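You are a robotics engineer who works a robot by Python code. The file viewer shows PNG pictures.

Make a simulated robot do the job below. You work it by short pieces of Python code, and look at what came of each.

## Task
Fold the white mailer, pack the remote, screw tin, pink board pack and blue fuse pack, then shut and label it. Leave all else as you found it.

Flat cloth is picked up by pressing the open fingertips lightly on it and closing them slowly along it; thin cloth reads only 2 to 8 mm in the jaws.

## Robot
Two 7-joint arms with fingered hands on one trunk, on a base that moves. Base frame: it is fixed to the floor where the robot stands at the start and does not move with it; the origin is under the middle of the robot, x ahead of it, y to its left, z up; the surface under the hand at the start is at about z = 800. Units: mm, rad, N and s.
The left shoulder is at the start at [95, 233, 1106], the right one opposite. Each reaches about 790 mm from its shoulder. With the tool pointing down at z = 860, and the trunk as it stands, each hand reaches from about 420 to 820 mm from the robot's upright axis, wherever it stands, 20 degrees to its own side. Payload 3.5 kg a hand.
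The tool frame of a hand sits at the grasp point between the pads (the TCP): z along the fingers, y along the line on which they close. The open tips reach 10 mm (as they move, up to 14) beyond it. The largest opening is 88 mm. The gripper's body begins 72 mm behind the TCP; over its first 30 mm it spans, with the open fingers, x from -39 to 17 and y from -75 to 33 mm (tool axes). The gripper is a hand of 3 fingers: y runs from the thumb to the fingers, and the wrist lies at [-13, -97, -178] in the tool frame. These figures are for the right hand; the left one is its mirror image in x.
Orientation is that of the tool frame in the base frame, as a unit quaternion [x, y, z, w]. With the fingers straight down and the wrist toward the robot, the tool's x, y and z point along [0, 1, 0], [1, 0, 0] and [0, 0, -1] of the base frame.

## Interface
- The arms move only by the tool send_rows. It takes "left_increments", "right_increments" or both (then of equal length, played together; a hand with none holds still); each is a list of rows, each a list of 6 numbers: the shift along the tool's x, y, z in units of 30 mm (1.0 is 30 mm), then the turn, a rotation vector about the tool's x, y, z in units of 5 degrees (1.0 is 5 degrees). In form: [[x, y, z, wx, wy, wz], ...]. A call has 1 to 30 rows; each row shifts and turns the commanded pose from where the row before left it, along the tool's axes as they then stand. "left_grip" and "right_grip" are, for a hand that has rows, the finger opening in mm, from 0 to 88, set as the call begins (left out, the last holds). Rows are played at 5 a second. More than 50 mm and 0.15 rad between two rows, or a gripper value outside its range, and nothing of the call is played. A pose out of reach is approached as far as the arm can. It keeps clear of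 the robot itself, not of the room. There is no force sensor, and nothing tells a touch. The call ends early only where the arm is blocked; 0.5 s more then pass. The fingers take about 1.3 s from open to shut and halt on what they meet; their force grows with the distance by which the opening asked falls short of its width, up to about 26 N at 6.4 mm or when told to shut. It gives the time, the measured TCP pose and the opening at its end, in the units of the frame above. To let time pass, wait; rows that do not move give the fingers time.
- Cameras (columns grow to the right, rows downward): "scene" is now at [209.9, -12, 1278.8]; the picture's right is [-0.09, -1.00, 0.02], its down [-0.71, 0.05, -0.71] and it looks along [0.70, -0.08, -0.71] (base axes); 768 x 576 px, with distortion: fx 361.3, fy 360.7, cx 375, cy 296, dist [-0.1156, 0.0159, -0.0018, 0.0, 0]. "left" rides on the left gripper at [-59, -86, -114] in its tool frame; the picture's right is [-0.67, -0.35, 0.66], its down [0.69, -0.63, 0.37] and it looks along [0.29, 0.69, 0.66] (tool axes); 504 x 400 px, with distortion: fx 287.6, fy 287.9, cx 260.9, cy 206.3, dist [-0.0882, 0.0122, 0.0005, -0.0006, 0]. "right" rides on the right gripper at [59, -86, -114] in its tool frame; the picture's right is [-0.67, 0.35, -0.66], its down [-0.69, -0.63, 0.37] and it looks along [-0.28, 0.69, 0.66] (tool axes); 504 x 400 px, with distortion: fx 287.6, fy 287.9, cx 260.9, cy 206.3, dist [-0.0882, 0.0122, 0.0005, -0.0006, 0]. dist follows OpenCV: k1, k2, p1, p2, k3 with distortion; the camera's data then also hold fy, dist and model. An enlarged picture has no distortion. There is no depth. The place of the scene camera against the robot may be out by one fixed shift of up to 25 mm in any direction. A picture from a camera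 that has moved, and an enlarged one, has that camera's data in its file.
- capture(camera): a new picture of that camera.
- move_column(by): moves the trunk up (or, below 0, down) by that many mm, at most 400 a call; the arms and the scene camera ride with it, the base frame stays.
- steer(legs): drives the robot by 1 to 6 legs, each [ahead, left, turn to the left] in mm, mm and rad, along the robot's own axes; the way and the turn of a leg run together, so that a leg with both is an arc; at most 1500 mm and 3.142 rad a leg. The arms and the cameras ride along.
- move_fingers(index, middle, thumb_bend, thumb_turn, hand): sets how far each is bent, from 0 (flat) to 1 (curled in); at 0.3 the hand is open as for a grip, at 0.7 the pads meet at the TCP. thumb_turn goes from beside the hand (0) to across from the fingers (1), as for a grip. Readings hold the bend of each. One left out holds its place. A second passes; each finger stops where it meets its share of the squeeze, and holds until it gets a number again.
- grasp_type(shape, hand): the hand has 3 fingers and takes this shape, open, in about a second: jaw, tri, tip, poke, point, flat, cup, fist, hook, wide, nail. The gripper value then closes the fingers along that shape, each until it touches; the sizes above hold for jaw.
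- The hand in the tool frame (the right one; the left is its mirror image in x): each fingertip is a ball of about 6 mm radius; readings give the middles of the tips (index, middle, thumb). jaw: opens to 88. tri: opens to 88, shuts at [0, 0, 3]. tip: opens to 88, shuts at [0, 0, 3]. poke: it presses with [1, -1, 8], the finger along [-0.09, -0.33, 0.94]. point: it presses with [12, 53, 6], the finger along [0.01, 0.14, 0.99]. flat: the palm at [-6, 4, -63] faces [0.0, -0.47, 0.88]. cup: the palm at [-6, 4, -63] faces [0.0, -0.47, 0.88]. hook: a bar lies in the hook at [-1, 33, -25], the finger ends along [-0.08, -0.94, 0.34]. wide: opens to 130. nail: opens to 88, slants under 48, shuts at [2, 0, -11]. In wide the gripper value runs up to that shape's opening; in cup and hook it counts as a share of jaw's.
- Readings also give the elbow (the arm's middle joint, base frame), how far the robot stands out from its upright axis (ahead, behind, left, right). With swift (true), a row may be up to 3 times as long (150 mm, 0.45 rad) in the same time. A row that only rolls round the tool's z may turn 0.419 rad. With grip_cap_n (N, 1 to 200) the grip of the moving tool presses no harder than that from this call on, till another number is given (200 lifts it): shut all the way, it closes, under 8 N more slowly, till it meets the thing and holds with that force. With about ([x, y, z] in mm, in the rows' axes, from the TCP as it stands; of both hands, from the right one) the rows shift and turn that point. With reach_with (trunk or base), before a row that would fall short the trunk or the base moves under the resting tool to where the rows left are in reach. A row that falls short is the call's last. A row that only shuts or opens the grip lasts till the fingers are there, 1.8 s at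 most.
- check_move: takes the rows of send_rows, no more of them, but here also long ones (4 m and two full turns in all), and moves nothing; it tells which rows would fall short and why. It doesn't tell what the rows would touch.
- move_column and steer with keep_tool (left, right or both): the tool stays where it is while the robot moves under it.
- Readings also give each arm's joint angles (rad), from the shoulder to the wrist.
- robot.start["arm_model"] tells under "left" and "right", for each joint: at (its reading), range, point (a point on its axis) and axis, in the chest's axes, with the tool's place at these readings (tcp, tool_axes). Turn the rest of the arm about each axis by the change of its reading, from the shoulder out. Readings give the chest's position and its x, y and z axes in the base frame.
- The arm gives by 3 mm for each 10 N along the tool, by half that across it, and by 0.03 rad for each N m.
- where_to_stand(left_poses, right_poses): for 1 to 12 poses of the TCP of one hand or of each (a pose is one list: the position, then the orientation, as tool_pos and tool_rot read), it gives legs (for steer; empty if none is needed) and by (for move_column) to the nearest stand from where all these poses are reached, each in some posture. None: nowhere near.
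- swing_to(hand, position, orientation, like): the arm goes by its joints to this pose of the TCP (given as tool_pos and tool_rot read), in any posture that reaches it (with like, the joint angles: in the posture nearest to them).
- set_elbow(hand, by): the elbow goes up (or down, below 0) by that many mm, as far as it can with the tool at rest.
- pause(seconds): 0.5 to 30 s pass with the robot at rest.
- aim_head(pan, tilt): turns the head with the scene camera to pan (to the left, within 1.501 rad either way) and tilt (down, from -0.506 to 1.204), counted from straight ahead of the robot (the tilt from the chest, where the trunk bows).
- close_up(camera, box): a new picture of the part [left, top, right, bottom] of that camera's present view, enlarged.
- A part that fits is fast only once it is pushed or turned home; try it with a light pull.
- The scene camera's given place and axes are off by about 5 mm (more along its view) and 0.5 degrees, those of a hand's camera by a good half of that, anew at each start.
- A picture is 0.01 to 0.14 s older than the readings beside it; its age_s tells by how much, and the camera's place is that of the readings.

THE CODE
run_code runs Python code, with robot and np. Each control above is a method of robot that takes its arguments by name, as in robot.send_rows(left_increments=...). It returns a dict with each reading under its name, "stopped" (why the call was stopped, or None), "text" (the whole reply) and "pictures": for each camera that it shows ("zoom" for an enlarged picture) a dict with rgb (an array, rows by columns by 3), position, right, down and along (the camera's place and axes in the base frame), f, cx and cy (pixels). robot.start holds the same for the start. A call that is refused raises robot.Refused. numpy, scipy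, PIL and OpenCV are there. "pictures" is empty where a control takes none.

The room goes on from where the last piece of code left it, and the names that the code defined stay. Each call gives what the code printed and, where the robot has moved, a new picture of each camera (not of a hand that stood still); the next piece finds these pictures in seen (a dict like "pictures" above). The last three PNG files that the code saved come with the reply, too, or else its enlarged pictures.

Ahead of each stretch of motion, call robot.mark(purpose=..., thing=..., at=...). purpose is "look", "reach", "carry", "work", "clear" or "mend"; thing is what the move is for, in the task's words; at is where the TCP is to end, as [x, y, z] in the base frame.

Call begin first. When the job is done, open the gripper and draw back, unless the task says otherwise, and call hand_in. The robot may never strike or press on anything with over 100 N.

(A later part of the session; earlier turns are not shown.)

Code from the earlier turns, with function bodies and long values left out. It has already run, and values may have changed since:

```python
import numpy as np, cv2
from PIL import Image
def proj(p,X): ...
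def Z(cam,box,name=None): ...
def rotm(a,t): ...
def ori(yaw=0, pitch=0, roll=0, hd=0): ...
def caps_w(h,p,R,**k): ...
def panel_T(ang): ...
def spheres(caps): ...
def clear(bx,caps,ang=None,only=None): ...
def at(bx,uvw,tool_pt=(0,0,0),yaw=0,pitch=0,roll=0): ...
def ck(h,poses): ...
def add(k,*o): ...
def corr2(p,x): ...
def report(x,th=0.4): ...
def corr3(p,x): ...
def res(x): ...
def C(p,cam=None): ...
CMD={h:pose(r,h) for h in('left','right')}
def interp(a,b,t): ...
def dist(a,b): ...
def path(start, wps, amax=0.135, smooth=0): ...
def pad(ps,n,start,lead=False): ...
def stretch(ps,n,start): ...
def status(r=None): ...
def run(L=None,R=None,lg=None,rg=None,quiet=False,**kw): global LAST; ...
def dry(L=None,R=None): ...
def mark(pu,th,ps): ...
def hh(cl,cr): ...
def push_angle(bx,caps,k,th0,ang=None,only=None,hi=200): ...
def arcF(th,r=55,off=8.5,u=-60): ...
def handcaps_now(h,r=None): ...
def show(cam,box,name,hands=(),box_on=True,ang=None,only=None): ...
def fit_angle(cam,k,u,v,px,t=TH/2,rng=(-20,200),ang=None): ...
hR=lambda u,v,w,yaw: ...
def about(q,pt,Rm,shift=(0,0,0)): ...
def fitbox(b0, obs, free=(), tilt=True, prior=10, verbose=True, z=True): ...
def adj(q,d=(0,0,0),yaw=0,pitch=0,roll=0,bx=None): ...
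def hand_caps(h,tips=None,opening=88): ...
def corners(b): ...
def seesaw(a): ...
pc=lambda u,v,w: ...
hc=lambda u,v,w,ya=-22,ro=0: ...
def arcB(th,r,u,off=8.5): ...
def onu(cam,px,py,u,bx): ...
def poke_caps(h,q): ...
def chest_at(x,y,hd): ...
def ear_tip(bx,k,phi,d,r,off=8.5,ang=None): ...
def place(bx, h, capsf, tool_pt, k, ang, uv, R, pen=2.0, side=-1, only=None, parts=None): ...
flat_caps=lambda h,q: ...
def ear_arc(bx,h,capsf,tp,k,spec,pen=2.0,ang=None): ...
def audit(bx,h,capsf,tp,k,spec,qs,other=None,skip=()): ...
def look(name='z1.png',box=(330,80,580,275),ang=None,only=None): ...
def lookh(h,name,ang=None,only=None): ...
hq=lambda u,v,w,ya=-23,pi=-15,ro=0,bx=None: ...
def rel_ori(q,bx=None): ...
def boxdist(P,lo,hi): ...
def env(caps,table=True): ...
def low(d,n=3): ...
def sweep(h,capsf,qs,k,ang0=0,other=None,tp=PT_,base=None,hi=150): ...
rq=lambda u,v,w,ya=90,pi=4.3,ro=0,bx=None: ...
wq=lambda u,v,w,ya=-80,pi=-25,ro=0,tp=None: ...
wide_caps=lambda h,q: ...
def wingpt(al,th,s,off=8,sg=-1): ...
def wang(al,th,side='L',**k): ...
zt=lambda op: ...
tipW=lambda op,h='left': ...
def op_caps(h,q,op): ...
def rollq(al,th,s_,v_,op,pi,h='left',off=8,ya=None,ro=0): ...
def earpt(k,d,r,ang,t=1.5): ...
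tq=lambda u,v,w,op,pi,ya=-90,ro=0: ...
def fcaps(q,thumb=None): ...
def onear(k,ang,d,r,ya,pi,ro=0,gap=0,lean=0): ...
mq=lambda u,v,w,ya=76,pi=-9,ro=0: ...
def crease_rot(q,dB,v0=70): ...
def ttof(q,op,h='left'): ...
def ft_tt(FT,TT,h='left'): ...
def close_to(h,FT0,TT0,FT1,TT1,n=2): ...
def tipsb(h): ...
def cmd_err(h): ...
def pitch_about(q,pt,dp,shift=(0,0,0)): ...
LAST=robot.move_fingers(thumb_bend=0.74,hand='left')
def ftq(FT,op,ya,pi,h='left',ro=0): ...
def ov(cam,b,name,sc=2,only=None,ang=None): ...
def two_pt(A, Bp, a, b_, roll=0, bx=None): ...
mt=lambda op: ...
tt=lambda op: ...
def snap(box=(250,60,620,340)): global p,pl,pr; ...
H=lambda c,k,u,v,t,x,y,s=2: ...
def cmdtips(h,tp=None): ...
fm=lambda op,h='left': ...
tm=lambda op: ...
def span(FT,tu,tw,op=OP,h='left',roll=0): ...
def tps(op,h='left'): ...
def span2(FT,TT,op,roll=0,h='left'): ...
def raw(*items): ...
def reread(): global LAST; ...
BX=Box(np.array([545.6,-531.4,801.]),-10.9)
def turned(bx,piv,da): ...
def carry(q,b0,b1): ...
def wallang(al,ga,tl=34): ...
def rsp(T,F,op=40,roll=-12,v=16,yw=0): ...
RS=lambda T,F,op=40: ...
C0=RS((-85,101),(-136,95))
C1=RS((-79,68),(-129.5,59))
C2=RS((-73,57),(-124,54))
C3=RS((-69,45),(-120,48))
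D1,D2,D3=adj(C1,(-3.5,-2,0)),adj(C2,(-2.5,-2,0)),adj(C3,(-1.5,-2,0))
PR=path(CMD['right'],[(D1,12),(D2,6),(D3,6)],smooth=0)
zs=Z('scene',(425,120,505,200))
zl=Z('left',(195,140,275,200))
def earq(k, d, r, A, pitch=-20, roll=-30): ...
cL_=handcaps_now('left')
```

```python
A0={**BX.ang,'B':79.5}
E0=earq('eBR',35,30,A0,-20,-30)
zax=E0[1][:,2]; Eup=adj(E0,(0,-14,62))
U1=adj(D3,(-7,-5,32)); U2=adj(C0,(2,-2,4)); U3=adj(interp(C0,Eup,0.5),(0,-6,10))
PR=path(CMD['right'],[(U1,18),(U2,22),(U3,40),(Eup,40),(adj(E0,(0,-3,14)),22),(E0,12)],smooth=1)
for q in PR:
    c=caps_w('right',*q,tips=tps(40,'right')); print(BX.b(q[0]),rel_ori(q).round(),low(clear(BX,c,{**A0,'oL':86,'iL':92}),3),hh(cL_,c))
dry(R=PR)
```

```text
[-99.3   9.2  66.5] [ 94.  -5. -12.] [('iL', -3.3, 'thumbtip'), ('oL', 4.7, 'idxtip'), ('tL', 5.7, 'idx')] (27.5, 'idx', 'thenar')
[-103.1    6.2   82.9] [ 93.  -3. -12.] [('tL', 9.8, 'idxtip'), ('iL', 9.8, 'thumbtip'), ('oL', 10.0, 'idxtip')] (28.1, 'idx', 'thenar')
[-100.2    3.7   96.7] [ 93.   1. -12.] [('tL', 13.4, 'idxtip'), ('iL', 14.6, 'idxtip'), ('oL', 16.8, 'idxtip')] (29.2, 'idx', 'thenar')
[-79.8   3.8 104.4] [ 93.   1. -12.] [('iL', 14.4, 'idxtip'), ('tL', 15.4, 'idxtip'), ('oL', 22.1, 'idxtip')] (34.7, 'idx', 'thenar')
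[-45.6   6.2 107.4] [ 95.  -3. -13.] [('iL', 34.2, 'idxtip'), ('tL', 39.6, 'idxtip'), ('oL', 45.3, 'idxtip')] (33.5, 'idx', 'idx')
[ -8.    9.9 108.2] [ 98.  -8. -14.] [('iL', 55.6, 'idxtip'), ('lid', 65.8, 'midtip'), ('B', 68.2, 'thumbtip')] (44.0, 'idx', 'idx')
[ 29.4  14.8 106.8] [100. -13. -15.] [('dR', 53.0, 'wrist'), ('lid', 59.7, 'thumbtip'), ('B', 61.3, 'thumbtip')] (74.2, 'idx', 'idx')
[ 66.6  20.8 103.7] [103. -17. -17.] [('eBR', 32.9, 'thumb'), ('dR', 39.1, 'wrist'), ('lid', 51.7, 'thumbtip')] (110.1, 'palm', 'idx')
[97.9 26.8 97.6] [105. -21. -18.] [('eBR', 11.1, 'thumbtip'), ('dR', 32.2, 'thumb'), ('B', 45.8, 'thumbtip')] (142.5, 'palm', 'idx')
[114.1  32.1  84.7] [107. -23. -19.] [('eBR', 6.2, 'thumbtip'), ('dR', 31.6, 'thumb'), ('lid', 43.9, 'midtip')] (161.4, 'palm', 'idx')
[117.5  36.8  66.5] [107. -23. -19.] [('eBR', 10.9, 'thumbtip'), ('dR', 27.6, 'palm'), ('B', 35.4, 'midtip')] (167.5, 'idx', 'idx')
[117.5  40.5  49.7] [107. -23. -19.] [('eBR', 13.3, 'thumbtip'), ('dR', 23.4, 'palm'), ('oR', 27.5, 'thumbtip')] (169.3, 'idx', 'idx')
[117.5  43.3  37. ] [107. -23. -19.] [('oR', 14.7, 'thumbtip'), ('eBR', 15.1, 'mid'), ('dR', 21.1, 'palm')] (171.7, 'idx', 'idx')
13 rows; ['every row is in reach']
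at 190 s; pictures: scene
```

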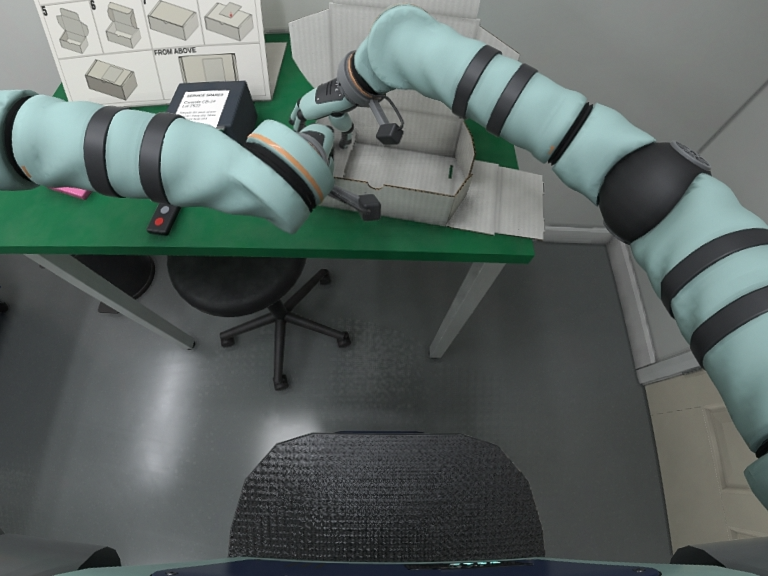

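```python
Eup=adj(E0,(6,-14,72)); U3=adj(interp(C0,Eup,0.5),(0,-6,6))
PR=path(CMD['right'],[(U1,18),(U2,22),(U3,42),(Eup,42),(adj(E0,(1,-3,14)),24),(E0,14)],smooth=1)
mn=min(clear(BX,caps_w('right',*interp(a,b_,t),tips=tps(40,'right')),{**A0,'B':75},only=['eBR'])['eBR'] for a,b_ in zip(PR[:-1],PR[1:]) for t in (0,.33,.66)); print(mn)
mark('mend','white mailer: back wall slipped; back-right ear',E0)
run(R=PR)
snap()
```

```text
(9.7, 'thumbtip')
left uvw [-72.6 -69.5  68.1] err [-0.4 -0.1 -0.5] rot(deg) [0.1 0.2 0.3] open 3.8 [0.71, 0.71, 0.67, 1.0] tips [[-5.0, 2.1, 2.5], [9.0, 6.2, 1.1], [-0.4, -5.4, 1.1]]
right uvw [118.3  46.4  35.6] err [ 0.7  3.1 -1.4] rot(deg) [ 0.2 -0.2 -0.3] open 39.5 [0.52, 0.52, 0.53, 1.0] tips [[5.7, 26.5, 2.6], [-9.1, 26.0, 2.8], [0.0, -25.8, 3.2]]
t 193.9 stopped None chest [1.8, -524.5, 1093.7]
at 194 s; pictures: scene, right, z1.png, z2.png, z3.png
```

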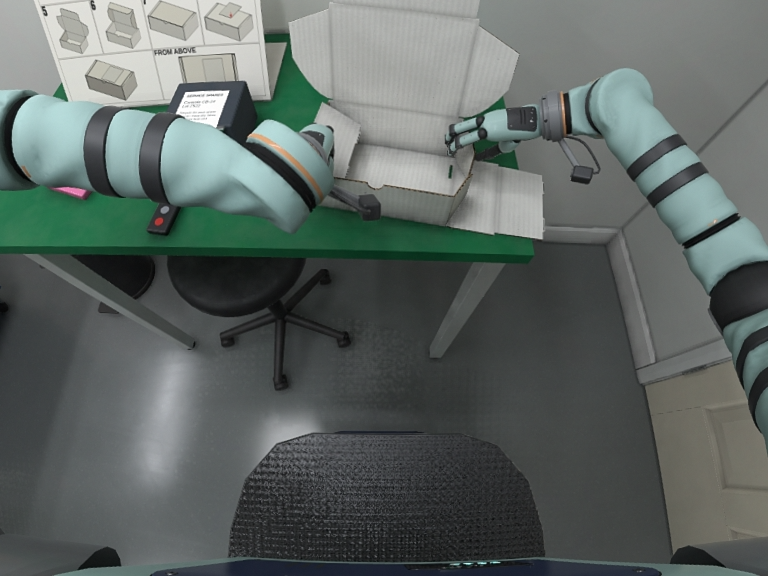

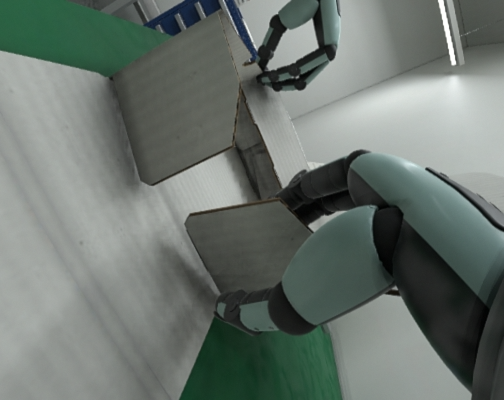

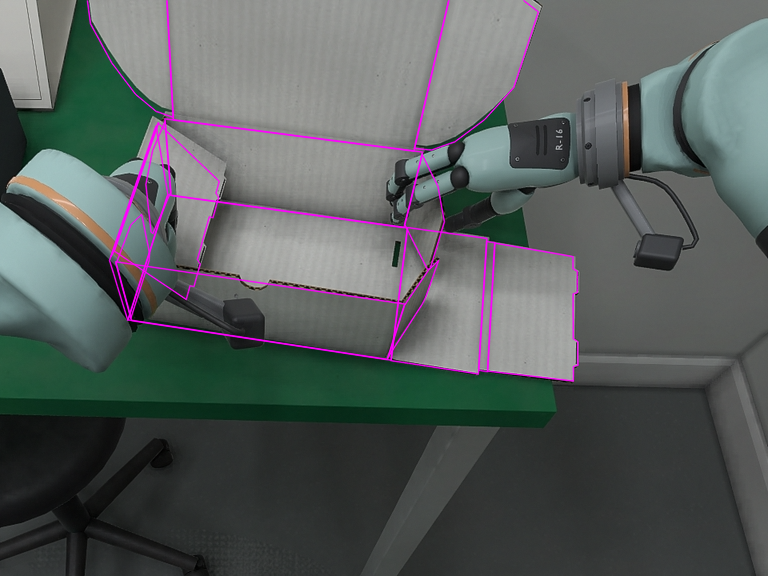

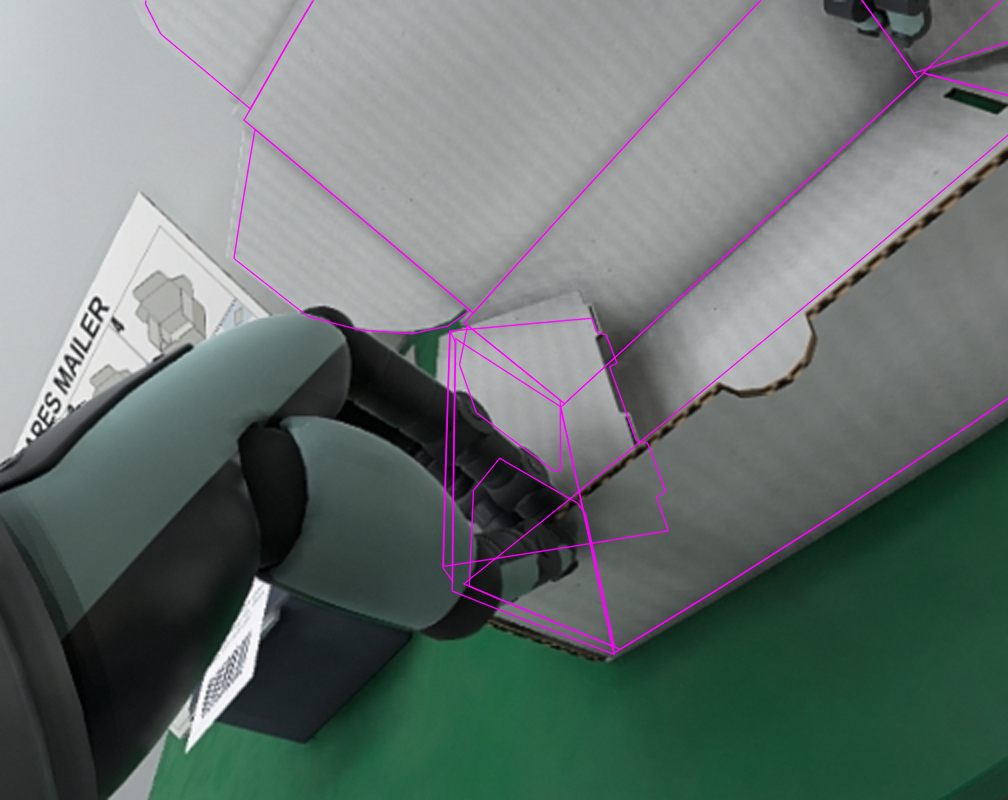

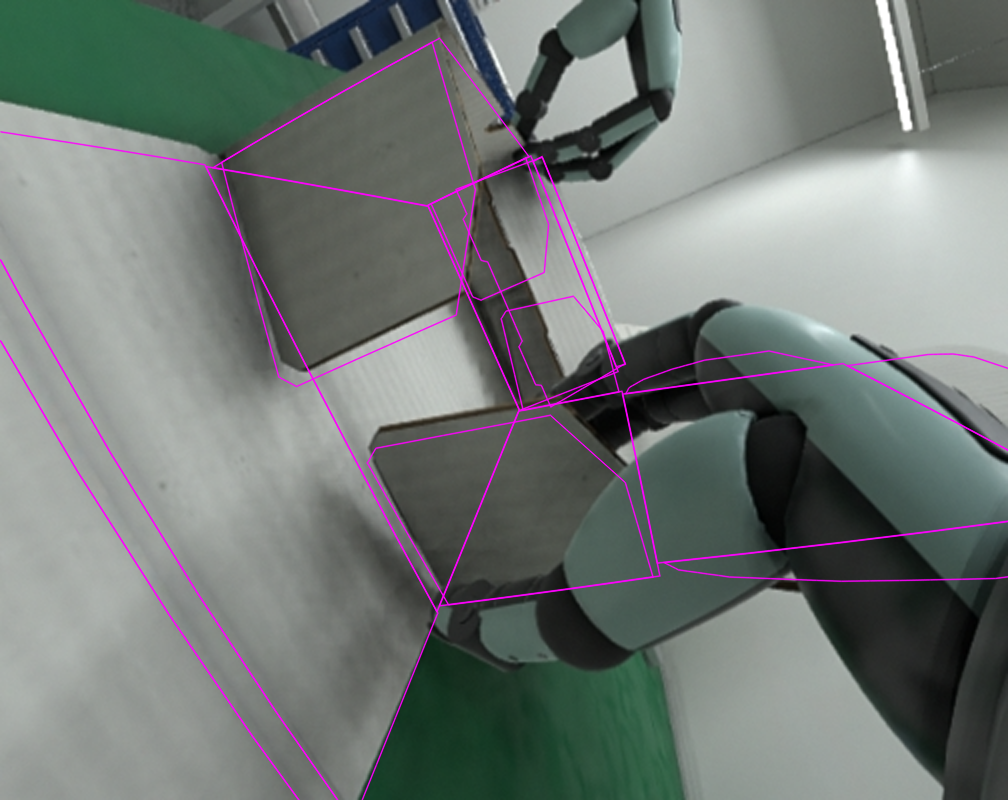

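```python
def rotB(q,dB,vv=68.5):
    M=rotm(BX.R[:,0],np.radians(dB)); P=BX.w(0,vv,1.5); return (P+M@(q[0]-P),M@q[1])
E1=adj(CMD['right'],(-1,-4,1))
print(BX.b(rotB(E1,10.5)[0]),rel_ori(rotB(E1,10.5)))
mark('work','white mailer: back wall upright',rotB(E1,10.5))
run(R=[E1,E1],rg=0)
if LAST['right_opening']>6: run(R=[E1])
run(R=[rotB(E1,a) for a in (3.5,7,10.5)])
BX.ang.update(B=89,oL=85,iL=90)
print(tipsb('right'))
snap()
```

```text
[116.5  33.2  32. ] [111. -20. -30.]
left uvw [-72.5 -69.3  68.1] err [-0.4  0.1 -0.5] rot(deg) [0.1 0.1 0. ] open 3.6 [0.71, 0.7, 0.67, 1.0] tips [[-5.0, 2.1, 2.5], [9.3, 7.9, 0.7], [-0.4, -5.4, 1.1]]
right uvw [116.5  39.7  38.5] err [-0.1  0.4  0.5] rot(deg) [ 0.1 -0.1 -0.4] open 22.1 [0.6, 0.61, 0.61, 1.0] tips [[4.7, 16.6, 3.1], [-9.0, 15.9, 3.6], [-0.5, -17.2, 2.3]]
t 194.8 stopped None chest [1.4, -524.4, 1096.3]
left uvw [-72.6 -69.4  68.2] err [-0.4 -0.  -0.4] rot(deg) [0.1 0.2 0.1] open 3.0 [0.71, 0.7, 0.67, 1.0] tips [[-5.0, 2.1, 2.5], [9.0, 6.5, 1.9], [-0.4, -5.4, 1.1]]
right uvw [116.4  39.8  38.5] err [-0.2  0.5  0.5] rot(deg) [ 0.2 -0.2 -0.3] open 0.7 [0.7, 0.68, 0.69, 1.0] tips [[5.5, 6.0, 3.8], [-8.9, 6.7, 4.1], [-0.6, -9.1, 3.1]]
t 195.7 stopped None chest [1.5, -524.3, 1096.2]
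left uvw [-74.1 -68.3  67.6] err [-2.  1. -1.] rot(deg) [0.1 0.2 0.1] open 3.0 [0.71, 0.7, 0.67, 1.0] tips [[-5.0, 2.1, 2.5], [8.8, 6.9, 2.4], [-0.4, -5.4, 1.1]]
right uvw [117.7  34.6  33.1] err [1.1 1.4 1.1] rot(deg) [ 0.3 -0.1 -0.5] open 0.4 [0.71, 0.69, 0.72, 1.0] tips [[6.5, 4.6, 3.0], [-6.2, 6.0, 3.6], [-0.5, -4.6, 2.9]]
t 196.8 stopped None chest [1.3, -524.3, 1096.2]
[[113.2  28.5  29.1]
 [109.9  39.3  35.1]
 [120.4  37.6  29.4]]
at 197 s; pictures: scene, right, z1.png, z2.png, z3.png
```

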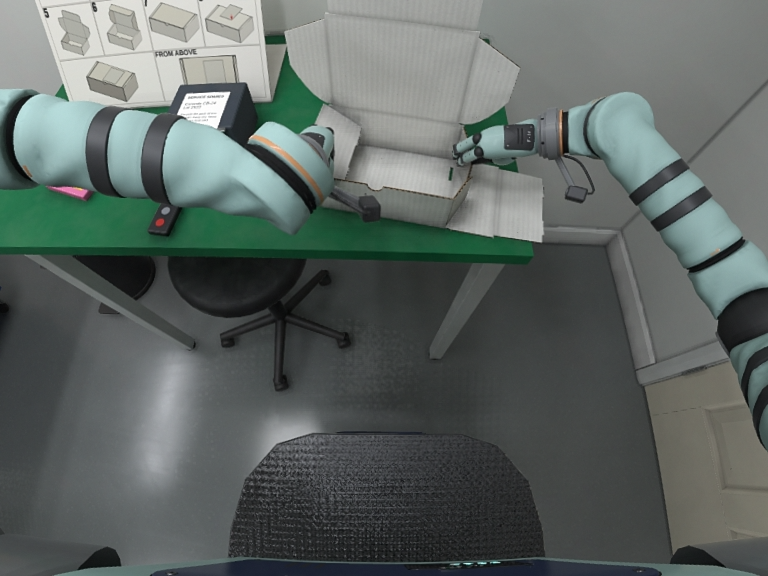

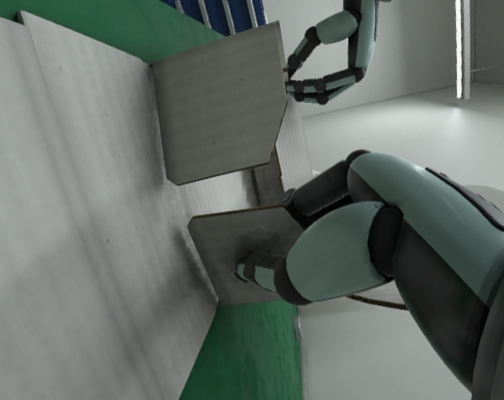

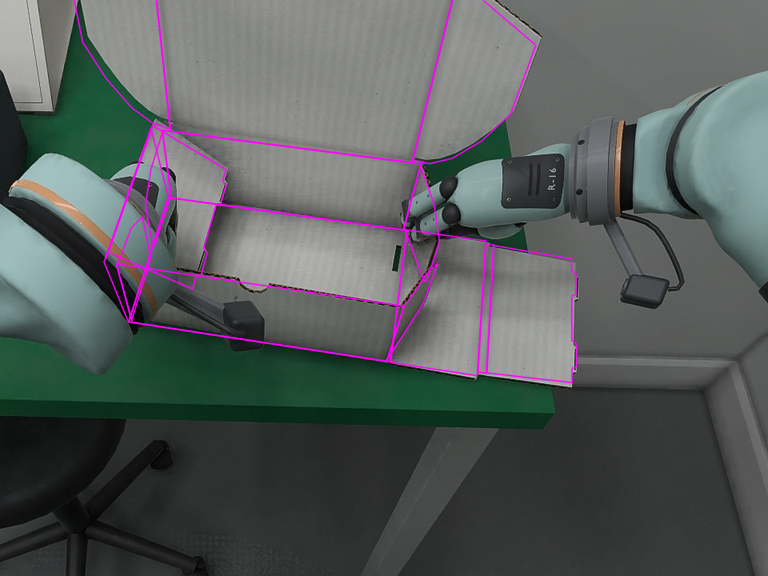

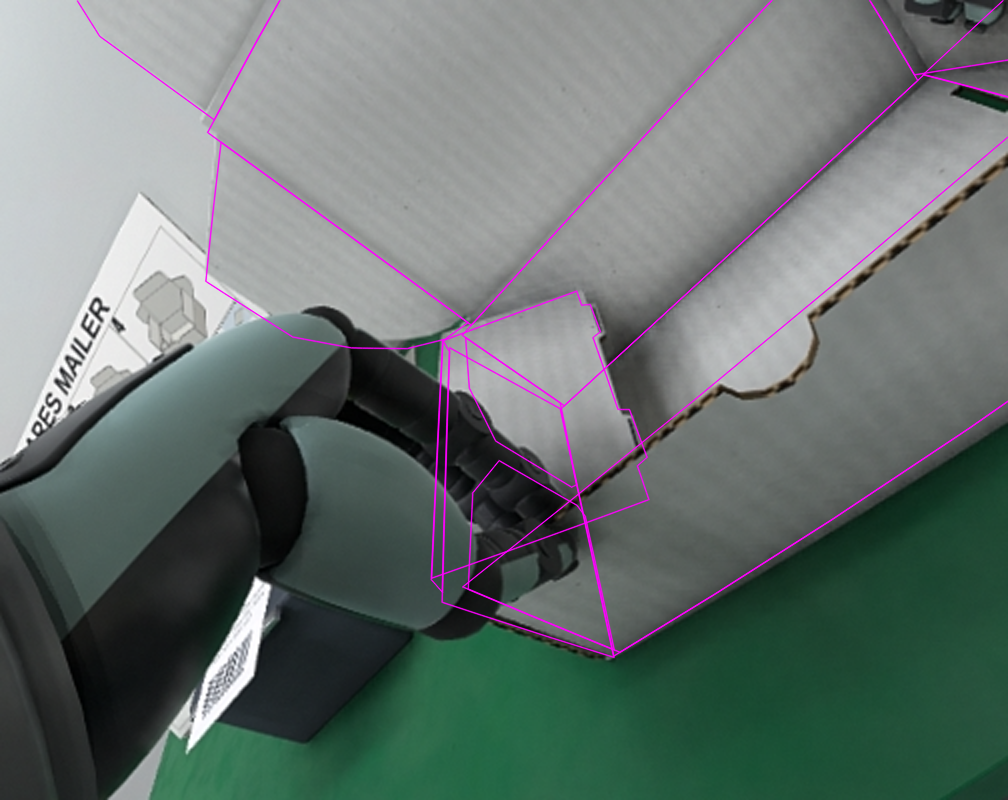

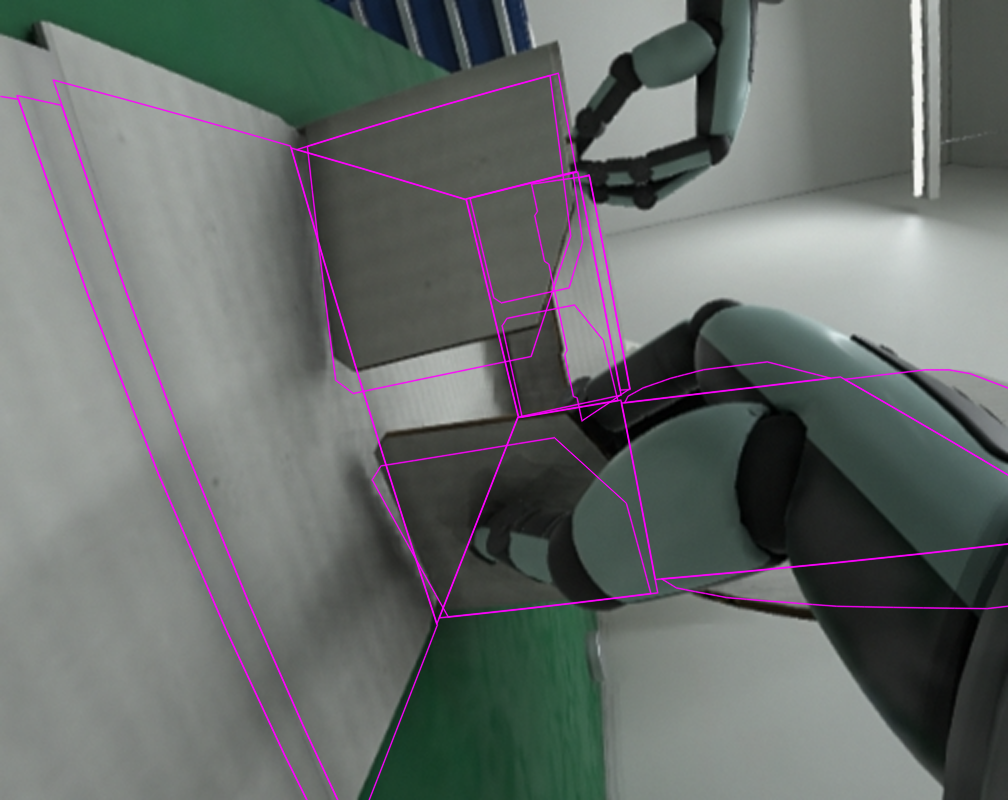

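```python
BX=turned(BX,(-72,-70,0),-0.5); BX.ang['B']=87
print(tipsb('left'),cmdtips('left'),rel_ori(CMD['left']),BX.b(CMD['left'][0]))
MT=np.array([9.0,6.5,2.5])
def lq(u,w,v,pi,ro,ya=0):
    q=at(BX,(u,0,w),MT,ya,pi,ro); return adj(q,(0,v-BX.b(q[0])[1],0))
v0=BX.b(CMD['left'][0])[1]
K=[lq(-83,57,v0+0.7,-10,8,4),lq(-83.5,44,v0+1.5,-6,14,2),lq(-86,37,v0+2,-4,17,1),lq(-91,33,v0+2,-3,18,0)]
TS=np.array([[-5,6,3],[9,6.5,2.5],[0,-7,2]])
cR_=handcaps_now('right')
for q,(al,ga,tl) in zip(K,((89,228,45),(90,246,55),(90,256,65),(90,265,78))):
    c=caps_w('left',*q,tips=TS); print([BX.b(q[0]+q[1]@t) for t in TS],low(clear(BX,c,wallang(al,ga,tl)),5),hh(c,cR_))
    P,r_,n_=spheres(c); 
PL=path(CMD['left'],[(K[0],7),(K[1],7),(K[2],5),(K[3],4)],smooth=1); dry(L=PL)
```

```text
[[-69.7 -65.   65.5]
 [-84.  -62.6  67.3]
 [-73.1 -73.2  65.2]] [[-67.7 -66.   66.5]
 [-82.  -63.6  68.3]
 [-71.1 -74.2  66.2]] [  8.3 -14.    2.4] [-72.1 -69.4  68.6]
[array([-69.2, -61.8,  54.5]), array([-83. , -62.7,  57. ]), array([-73.1, -75.2,  53.9])] [('iL', -4.5, 'midtip'), ('F', -2.8, 'thumbtip'), ('tL', 13.5, 'mid'), ('eFL', 13.6, 'mid'), ('oL', 17.7, 'mid')] (172.4, 'idx', 'idx')
[array([-70. , -61.3,  40.1]), array([-83.5, -61.7,  44. ]), array([-74.2, -74.6,  40.9])] [('F', -3.4, 'thumbtip'), ('iL', -3.3, 'midtip'), ('eFL', 13.5, 'midtip'), ('tL', 13.9, 'mid'), ('oL', 16.5, 'midtip')] (163.6, 'palm', 'idx')
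[array([-72.8, -61. ,  32.4]), array([-86. , -61.1,  37. ]), array([-77. , -74.2,  33.9])] [('F', -3.8, 'thumbtip'), ('iL', -1.6, 'midtip'), ('eFL', 11.0, 'midtip'), ('tL', 13.5, 'mid'), ('oL', 14.0, 'midtip')] (159.9, 'palm', 'idx')
[array([-77.8, -61.2,  28.2]), array([-91. , -60.9,  33. ]), array([-82.3, -74.3,  30. ])] [('F', -3.7, 'thumbtip'), ('iL', -1.3, 'midtip'), ('eFL', 6.0, 'midtip'), ('oL', 9.0, 'midtip'), ('tL', 9.9, 'mid')] (162.0, 'palm', 'idx')
7 rows; ['every row is in reach']
at 197 s; pictures: scene
```

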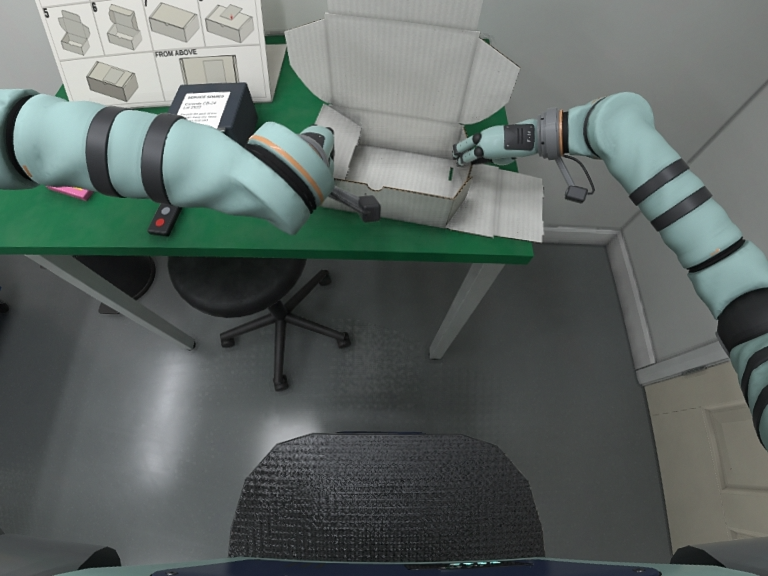

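```python
PL=[CMD['left']]+path(CMD['left'],[(K[0],6),(K[1],7),(K[2],5)],smooth=1)
mark('work','white mailer: roll left inner wall',K[2])
run(L=PL,grip_cap_n=3)
print(tipsb('left'),tipsb('right'))
BX.ang.update(oL=90,tL=65,iL=100)
snap()
```

```text
left uvw [-75.1 -66.8  36.1] err [ 1.5  0.6 -0.2] rot(deg) [ 0.  -0.3 -0.1] open 7.5 [0.71, 0.66, 0.66, 1.0] tips [[-5.7, 2.6, 2.6], [9.3, 10.8, 2.4], [-0.7, -7.8, 2.0]]
right uvw [117.1  35.8  33. ] err [1.4 1.  1. ] rot(deg) [ 0.1 -0.3 -0.2] open 0.4 [0.71, 0.69, 0.72, 1.0] tips [[5.6, 5.7, 2.7], [-11.8, 5.8, 3.6], [-0.9, -4.6, 2.3]]
t 198.7 stopped None chest [1.1, -524.7, 1096.2]
[[-70.4 -63.9  32.2]
 [-84.8 -56.2  37.2]
 [-74.8 -74.4  33.4]] [[111.7  29.9  30.1]
 [108.5  45.3  37.6]
 [119.9  39.   30. ]]
at 199 s; pictures: scene, left, z1.png, z2.png, z3.png
```

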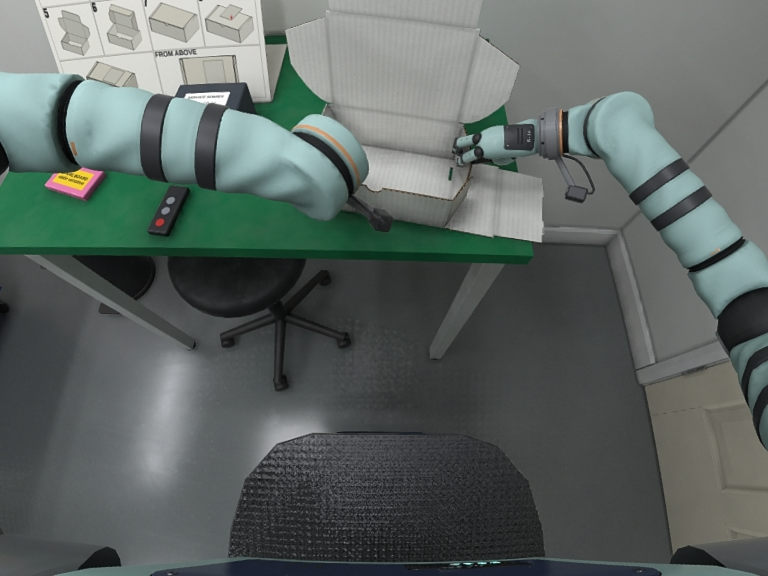

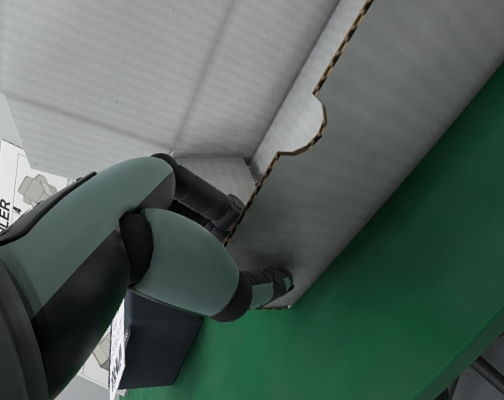

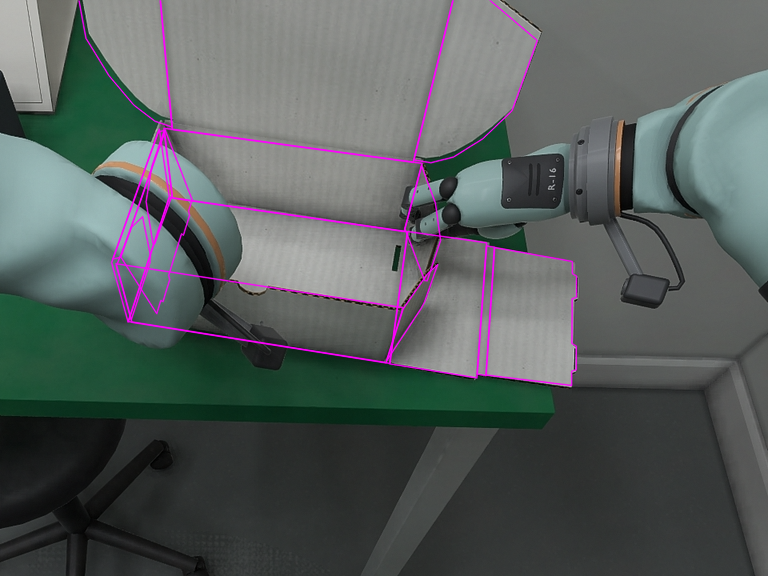

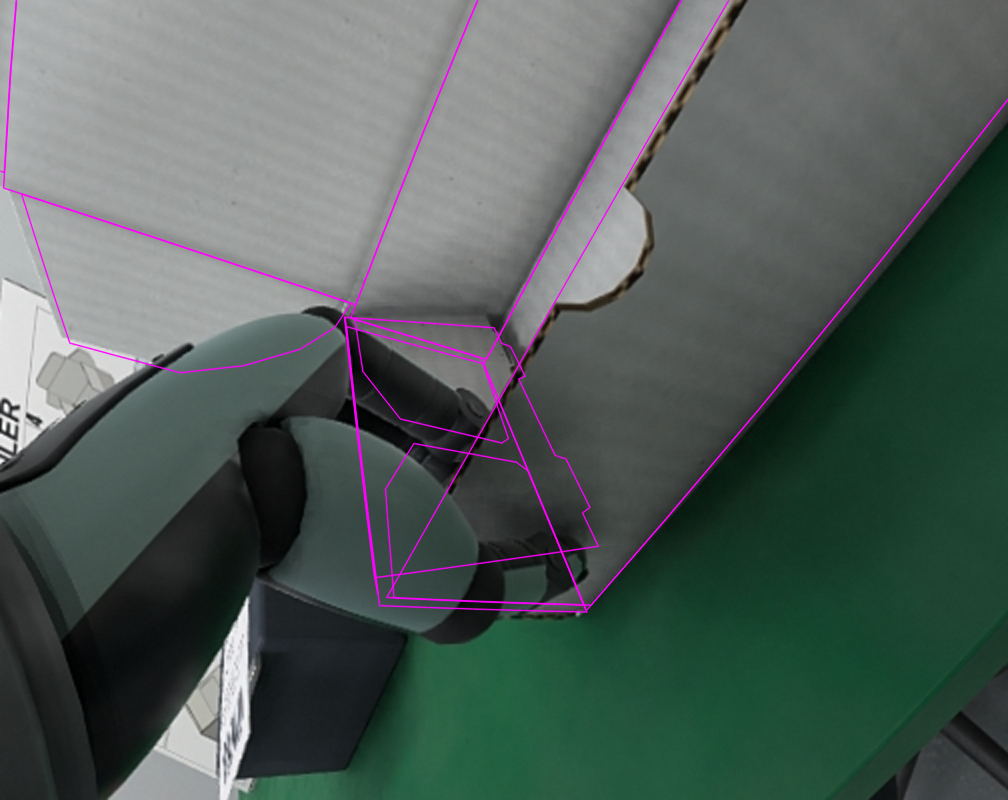

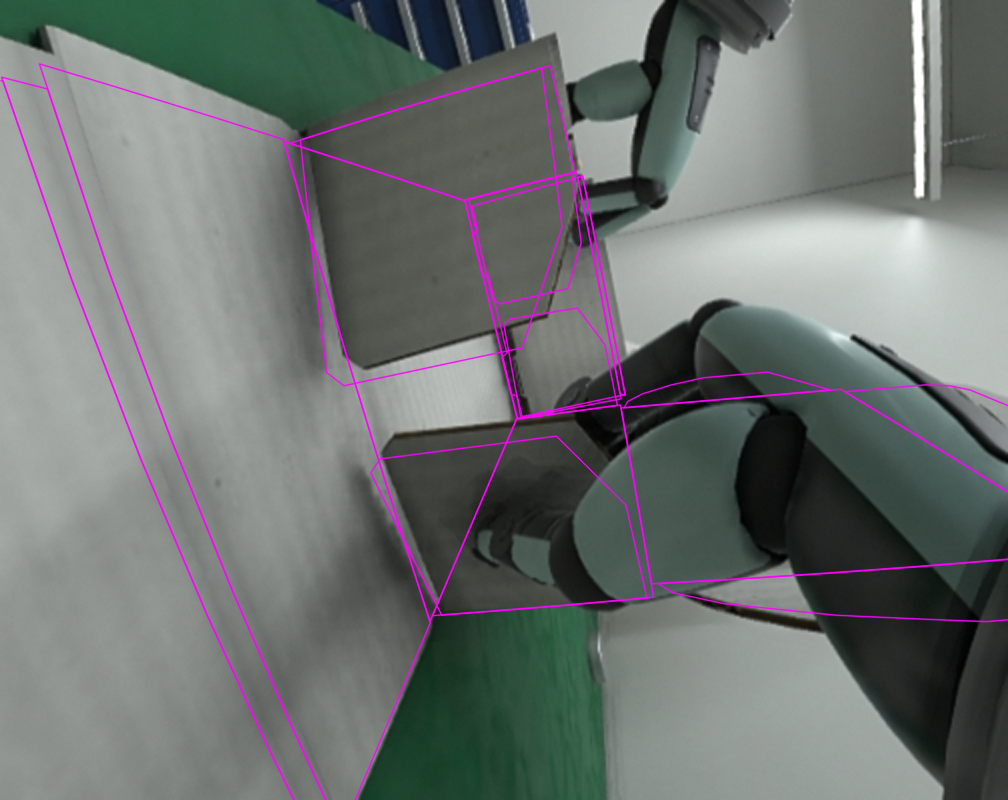

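```python
zs=Z('scene',(425,120,505,200)); zl=Z('left',(160,140,280,210)); zr=Z('right',(240,100,330,220))
raw((zs,1),(zl,2),(zr,2))
for Bq in (88,86,84,82):
    A={**BX.ang,'B':Bq}; Ts=panel_T(A); f=lambda k,u,v:BX.w(Ts[k][0]@[u,v,1.5]+Ts[k][1])
    print(Bq,[proj(zs,f(*x))[0].round() for x in (('B',105,138),('eBR',170,120),('eFR',170,-120),('base',102,51),('F',105,-138))])
```

```text
88 [array([367.,  57.]), array([432., 336.]), array([424., 417.]), array([283., 354.]), array([300., 571.])]
86 [array([368.,  50.]), array([435., 323.]), array([424., 417.]), array([283., 354.]), array([300., 571.])]
84 [array([369.,  43.]), array([438., 309.]), array([424., 417.]), array([283., 354.]), array([300., 571.])]
82 [array([370.,  37.]), array([441., 296.]), array([424., 417.]), array([283., 354.]), array([300., 571.])]
at 199 s; pictures: z1.png, z2.png, z3.png
```

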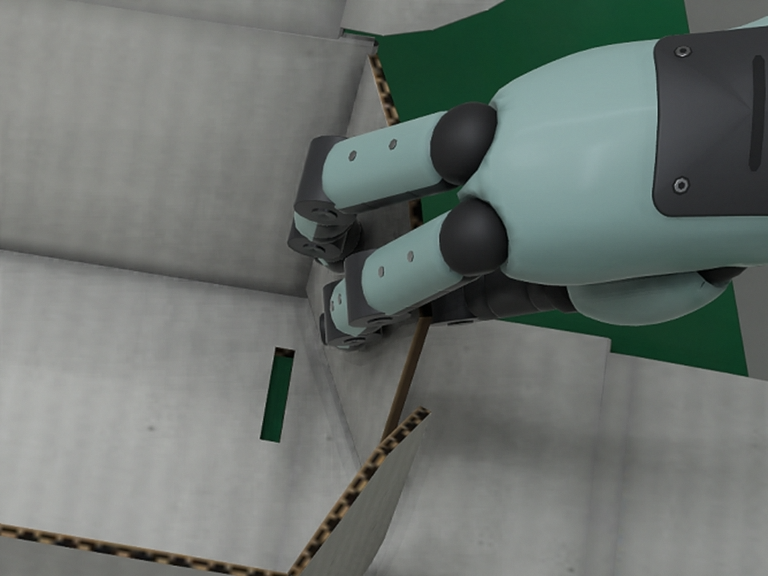

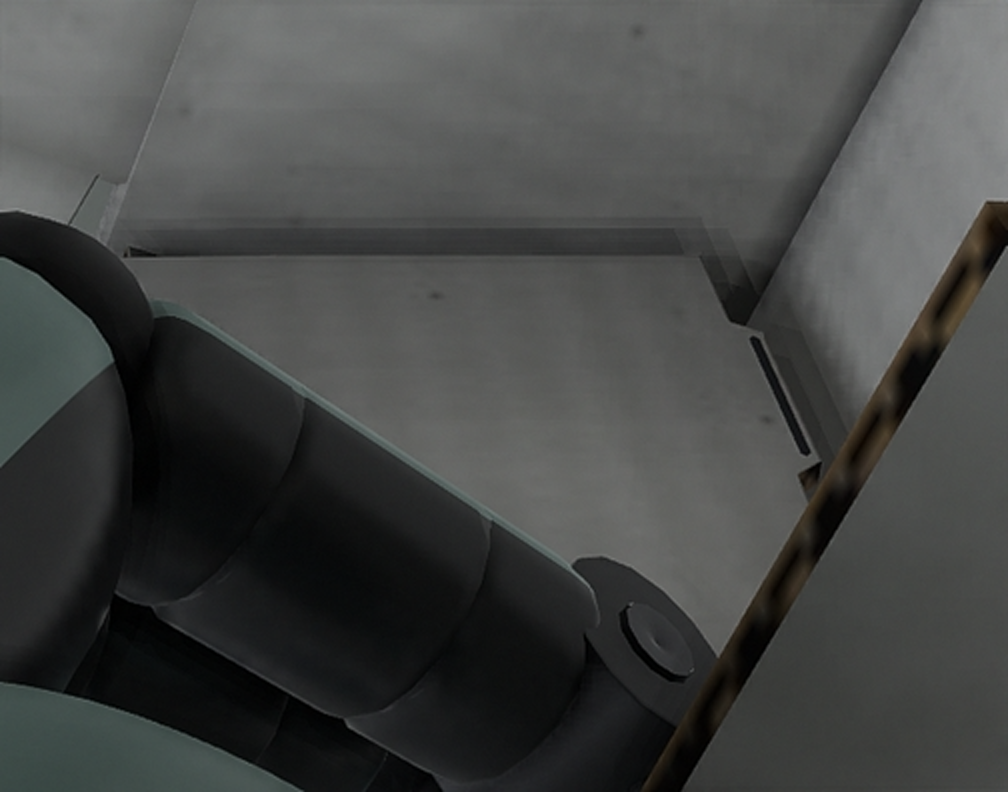

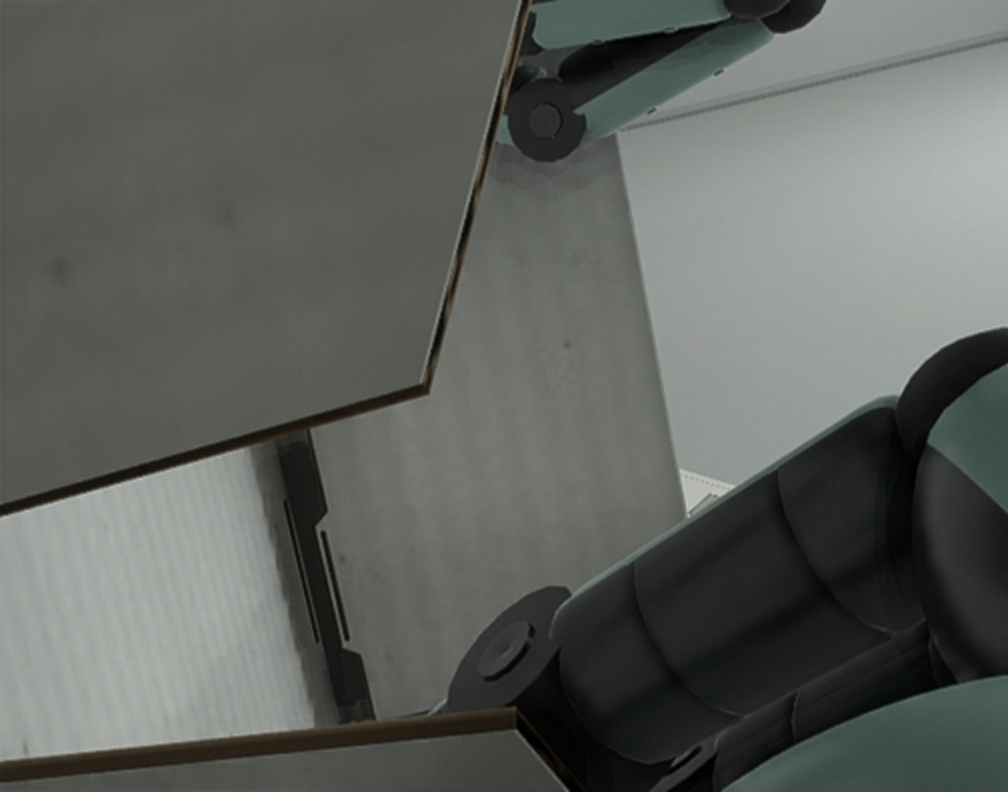

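```python
K3=lq(-90,33,v0+2.5,-3,18,0); K4=lq(-94,30,v0+2.5,-3,18,0)
R_=rotB(CMD['right'],2.5); R_=adj(R_,(0,0.8,-0.5))
mark('work','white mailer: press left inner wall home',K4)
run(L=[interp(CMD['left'],K3,0.5),K3,interp(K3,K4,.5),K4],R=[R_])
print(tipsb('left'),tipsb('right'))
zs=Z('scene',(250,60,620,340)); zl=Z('left',(160,140,280,210)); zr=Z('right',(240,100,330,220))
ov(zs,BX,'z1.png',1); Image.fromarray(cv2.resize(zl['rgb'],None,fx=2,fy=2)).save('z2.png'); Image.fromarray(cv2.resize(zr['rgb'],None,fx=2,fy=2)).save('z3.png')
```

```text
left uvw [-83.1 -66.7  29.9] err [1.5 0.2 0.6] rot(deg) [ 0.2 -0.6 -0.5] open 5.5 [0.71, 0.67, 0.68, 1.0] tips [[-4.8, 3.3, 3.5], [9.0, 10.7, 2.1], [-0.7, -9.2, 2.8]]
right uvw [116.1  36.1  32.9] err [0.4 1.8 2.9] rot(deg) [ 0.1 -0.1 -0.2] open 0.4 [0.71, 0.69, 0.72, 1.0] tips [[4.8, 4.8, 2.0], [-11.8, 5.8, 3.6], [-0.9, -4.6, 2.3]]
t 199.7 stopped None chest [-1.0, -525.3, 1097.0]
[[-79.6 -63.2  25.3]
 [-92.3 -56.   31.2]
 [-83.4 -75.7  26.5]] [[111.7  31.1  30.4]
 [107.5  45.4  37.9]
 [118.9  39.4  30. ]]
at 200 s; pictures: scene, left, z1.png, z2.png, z3.png
```

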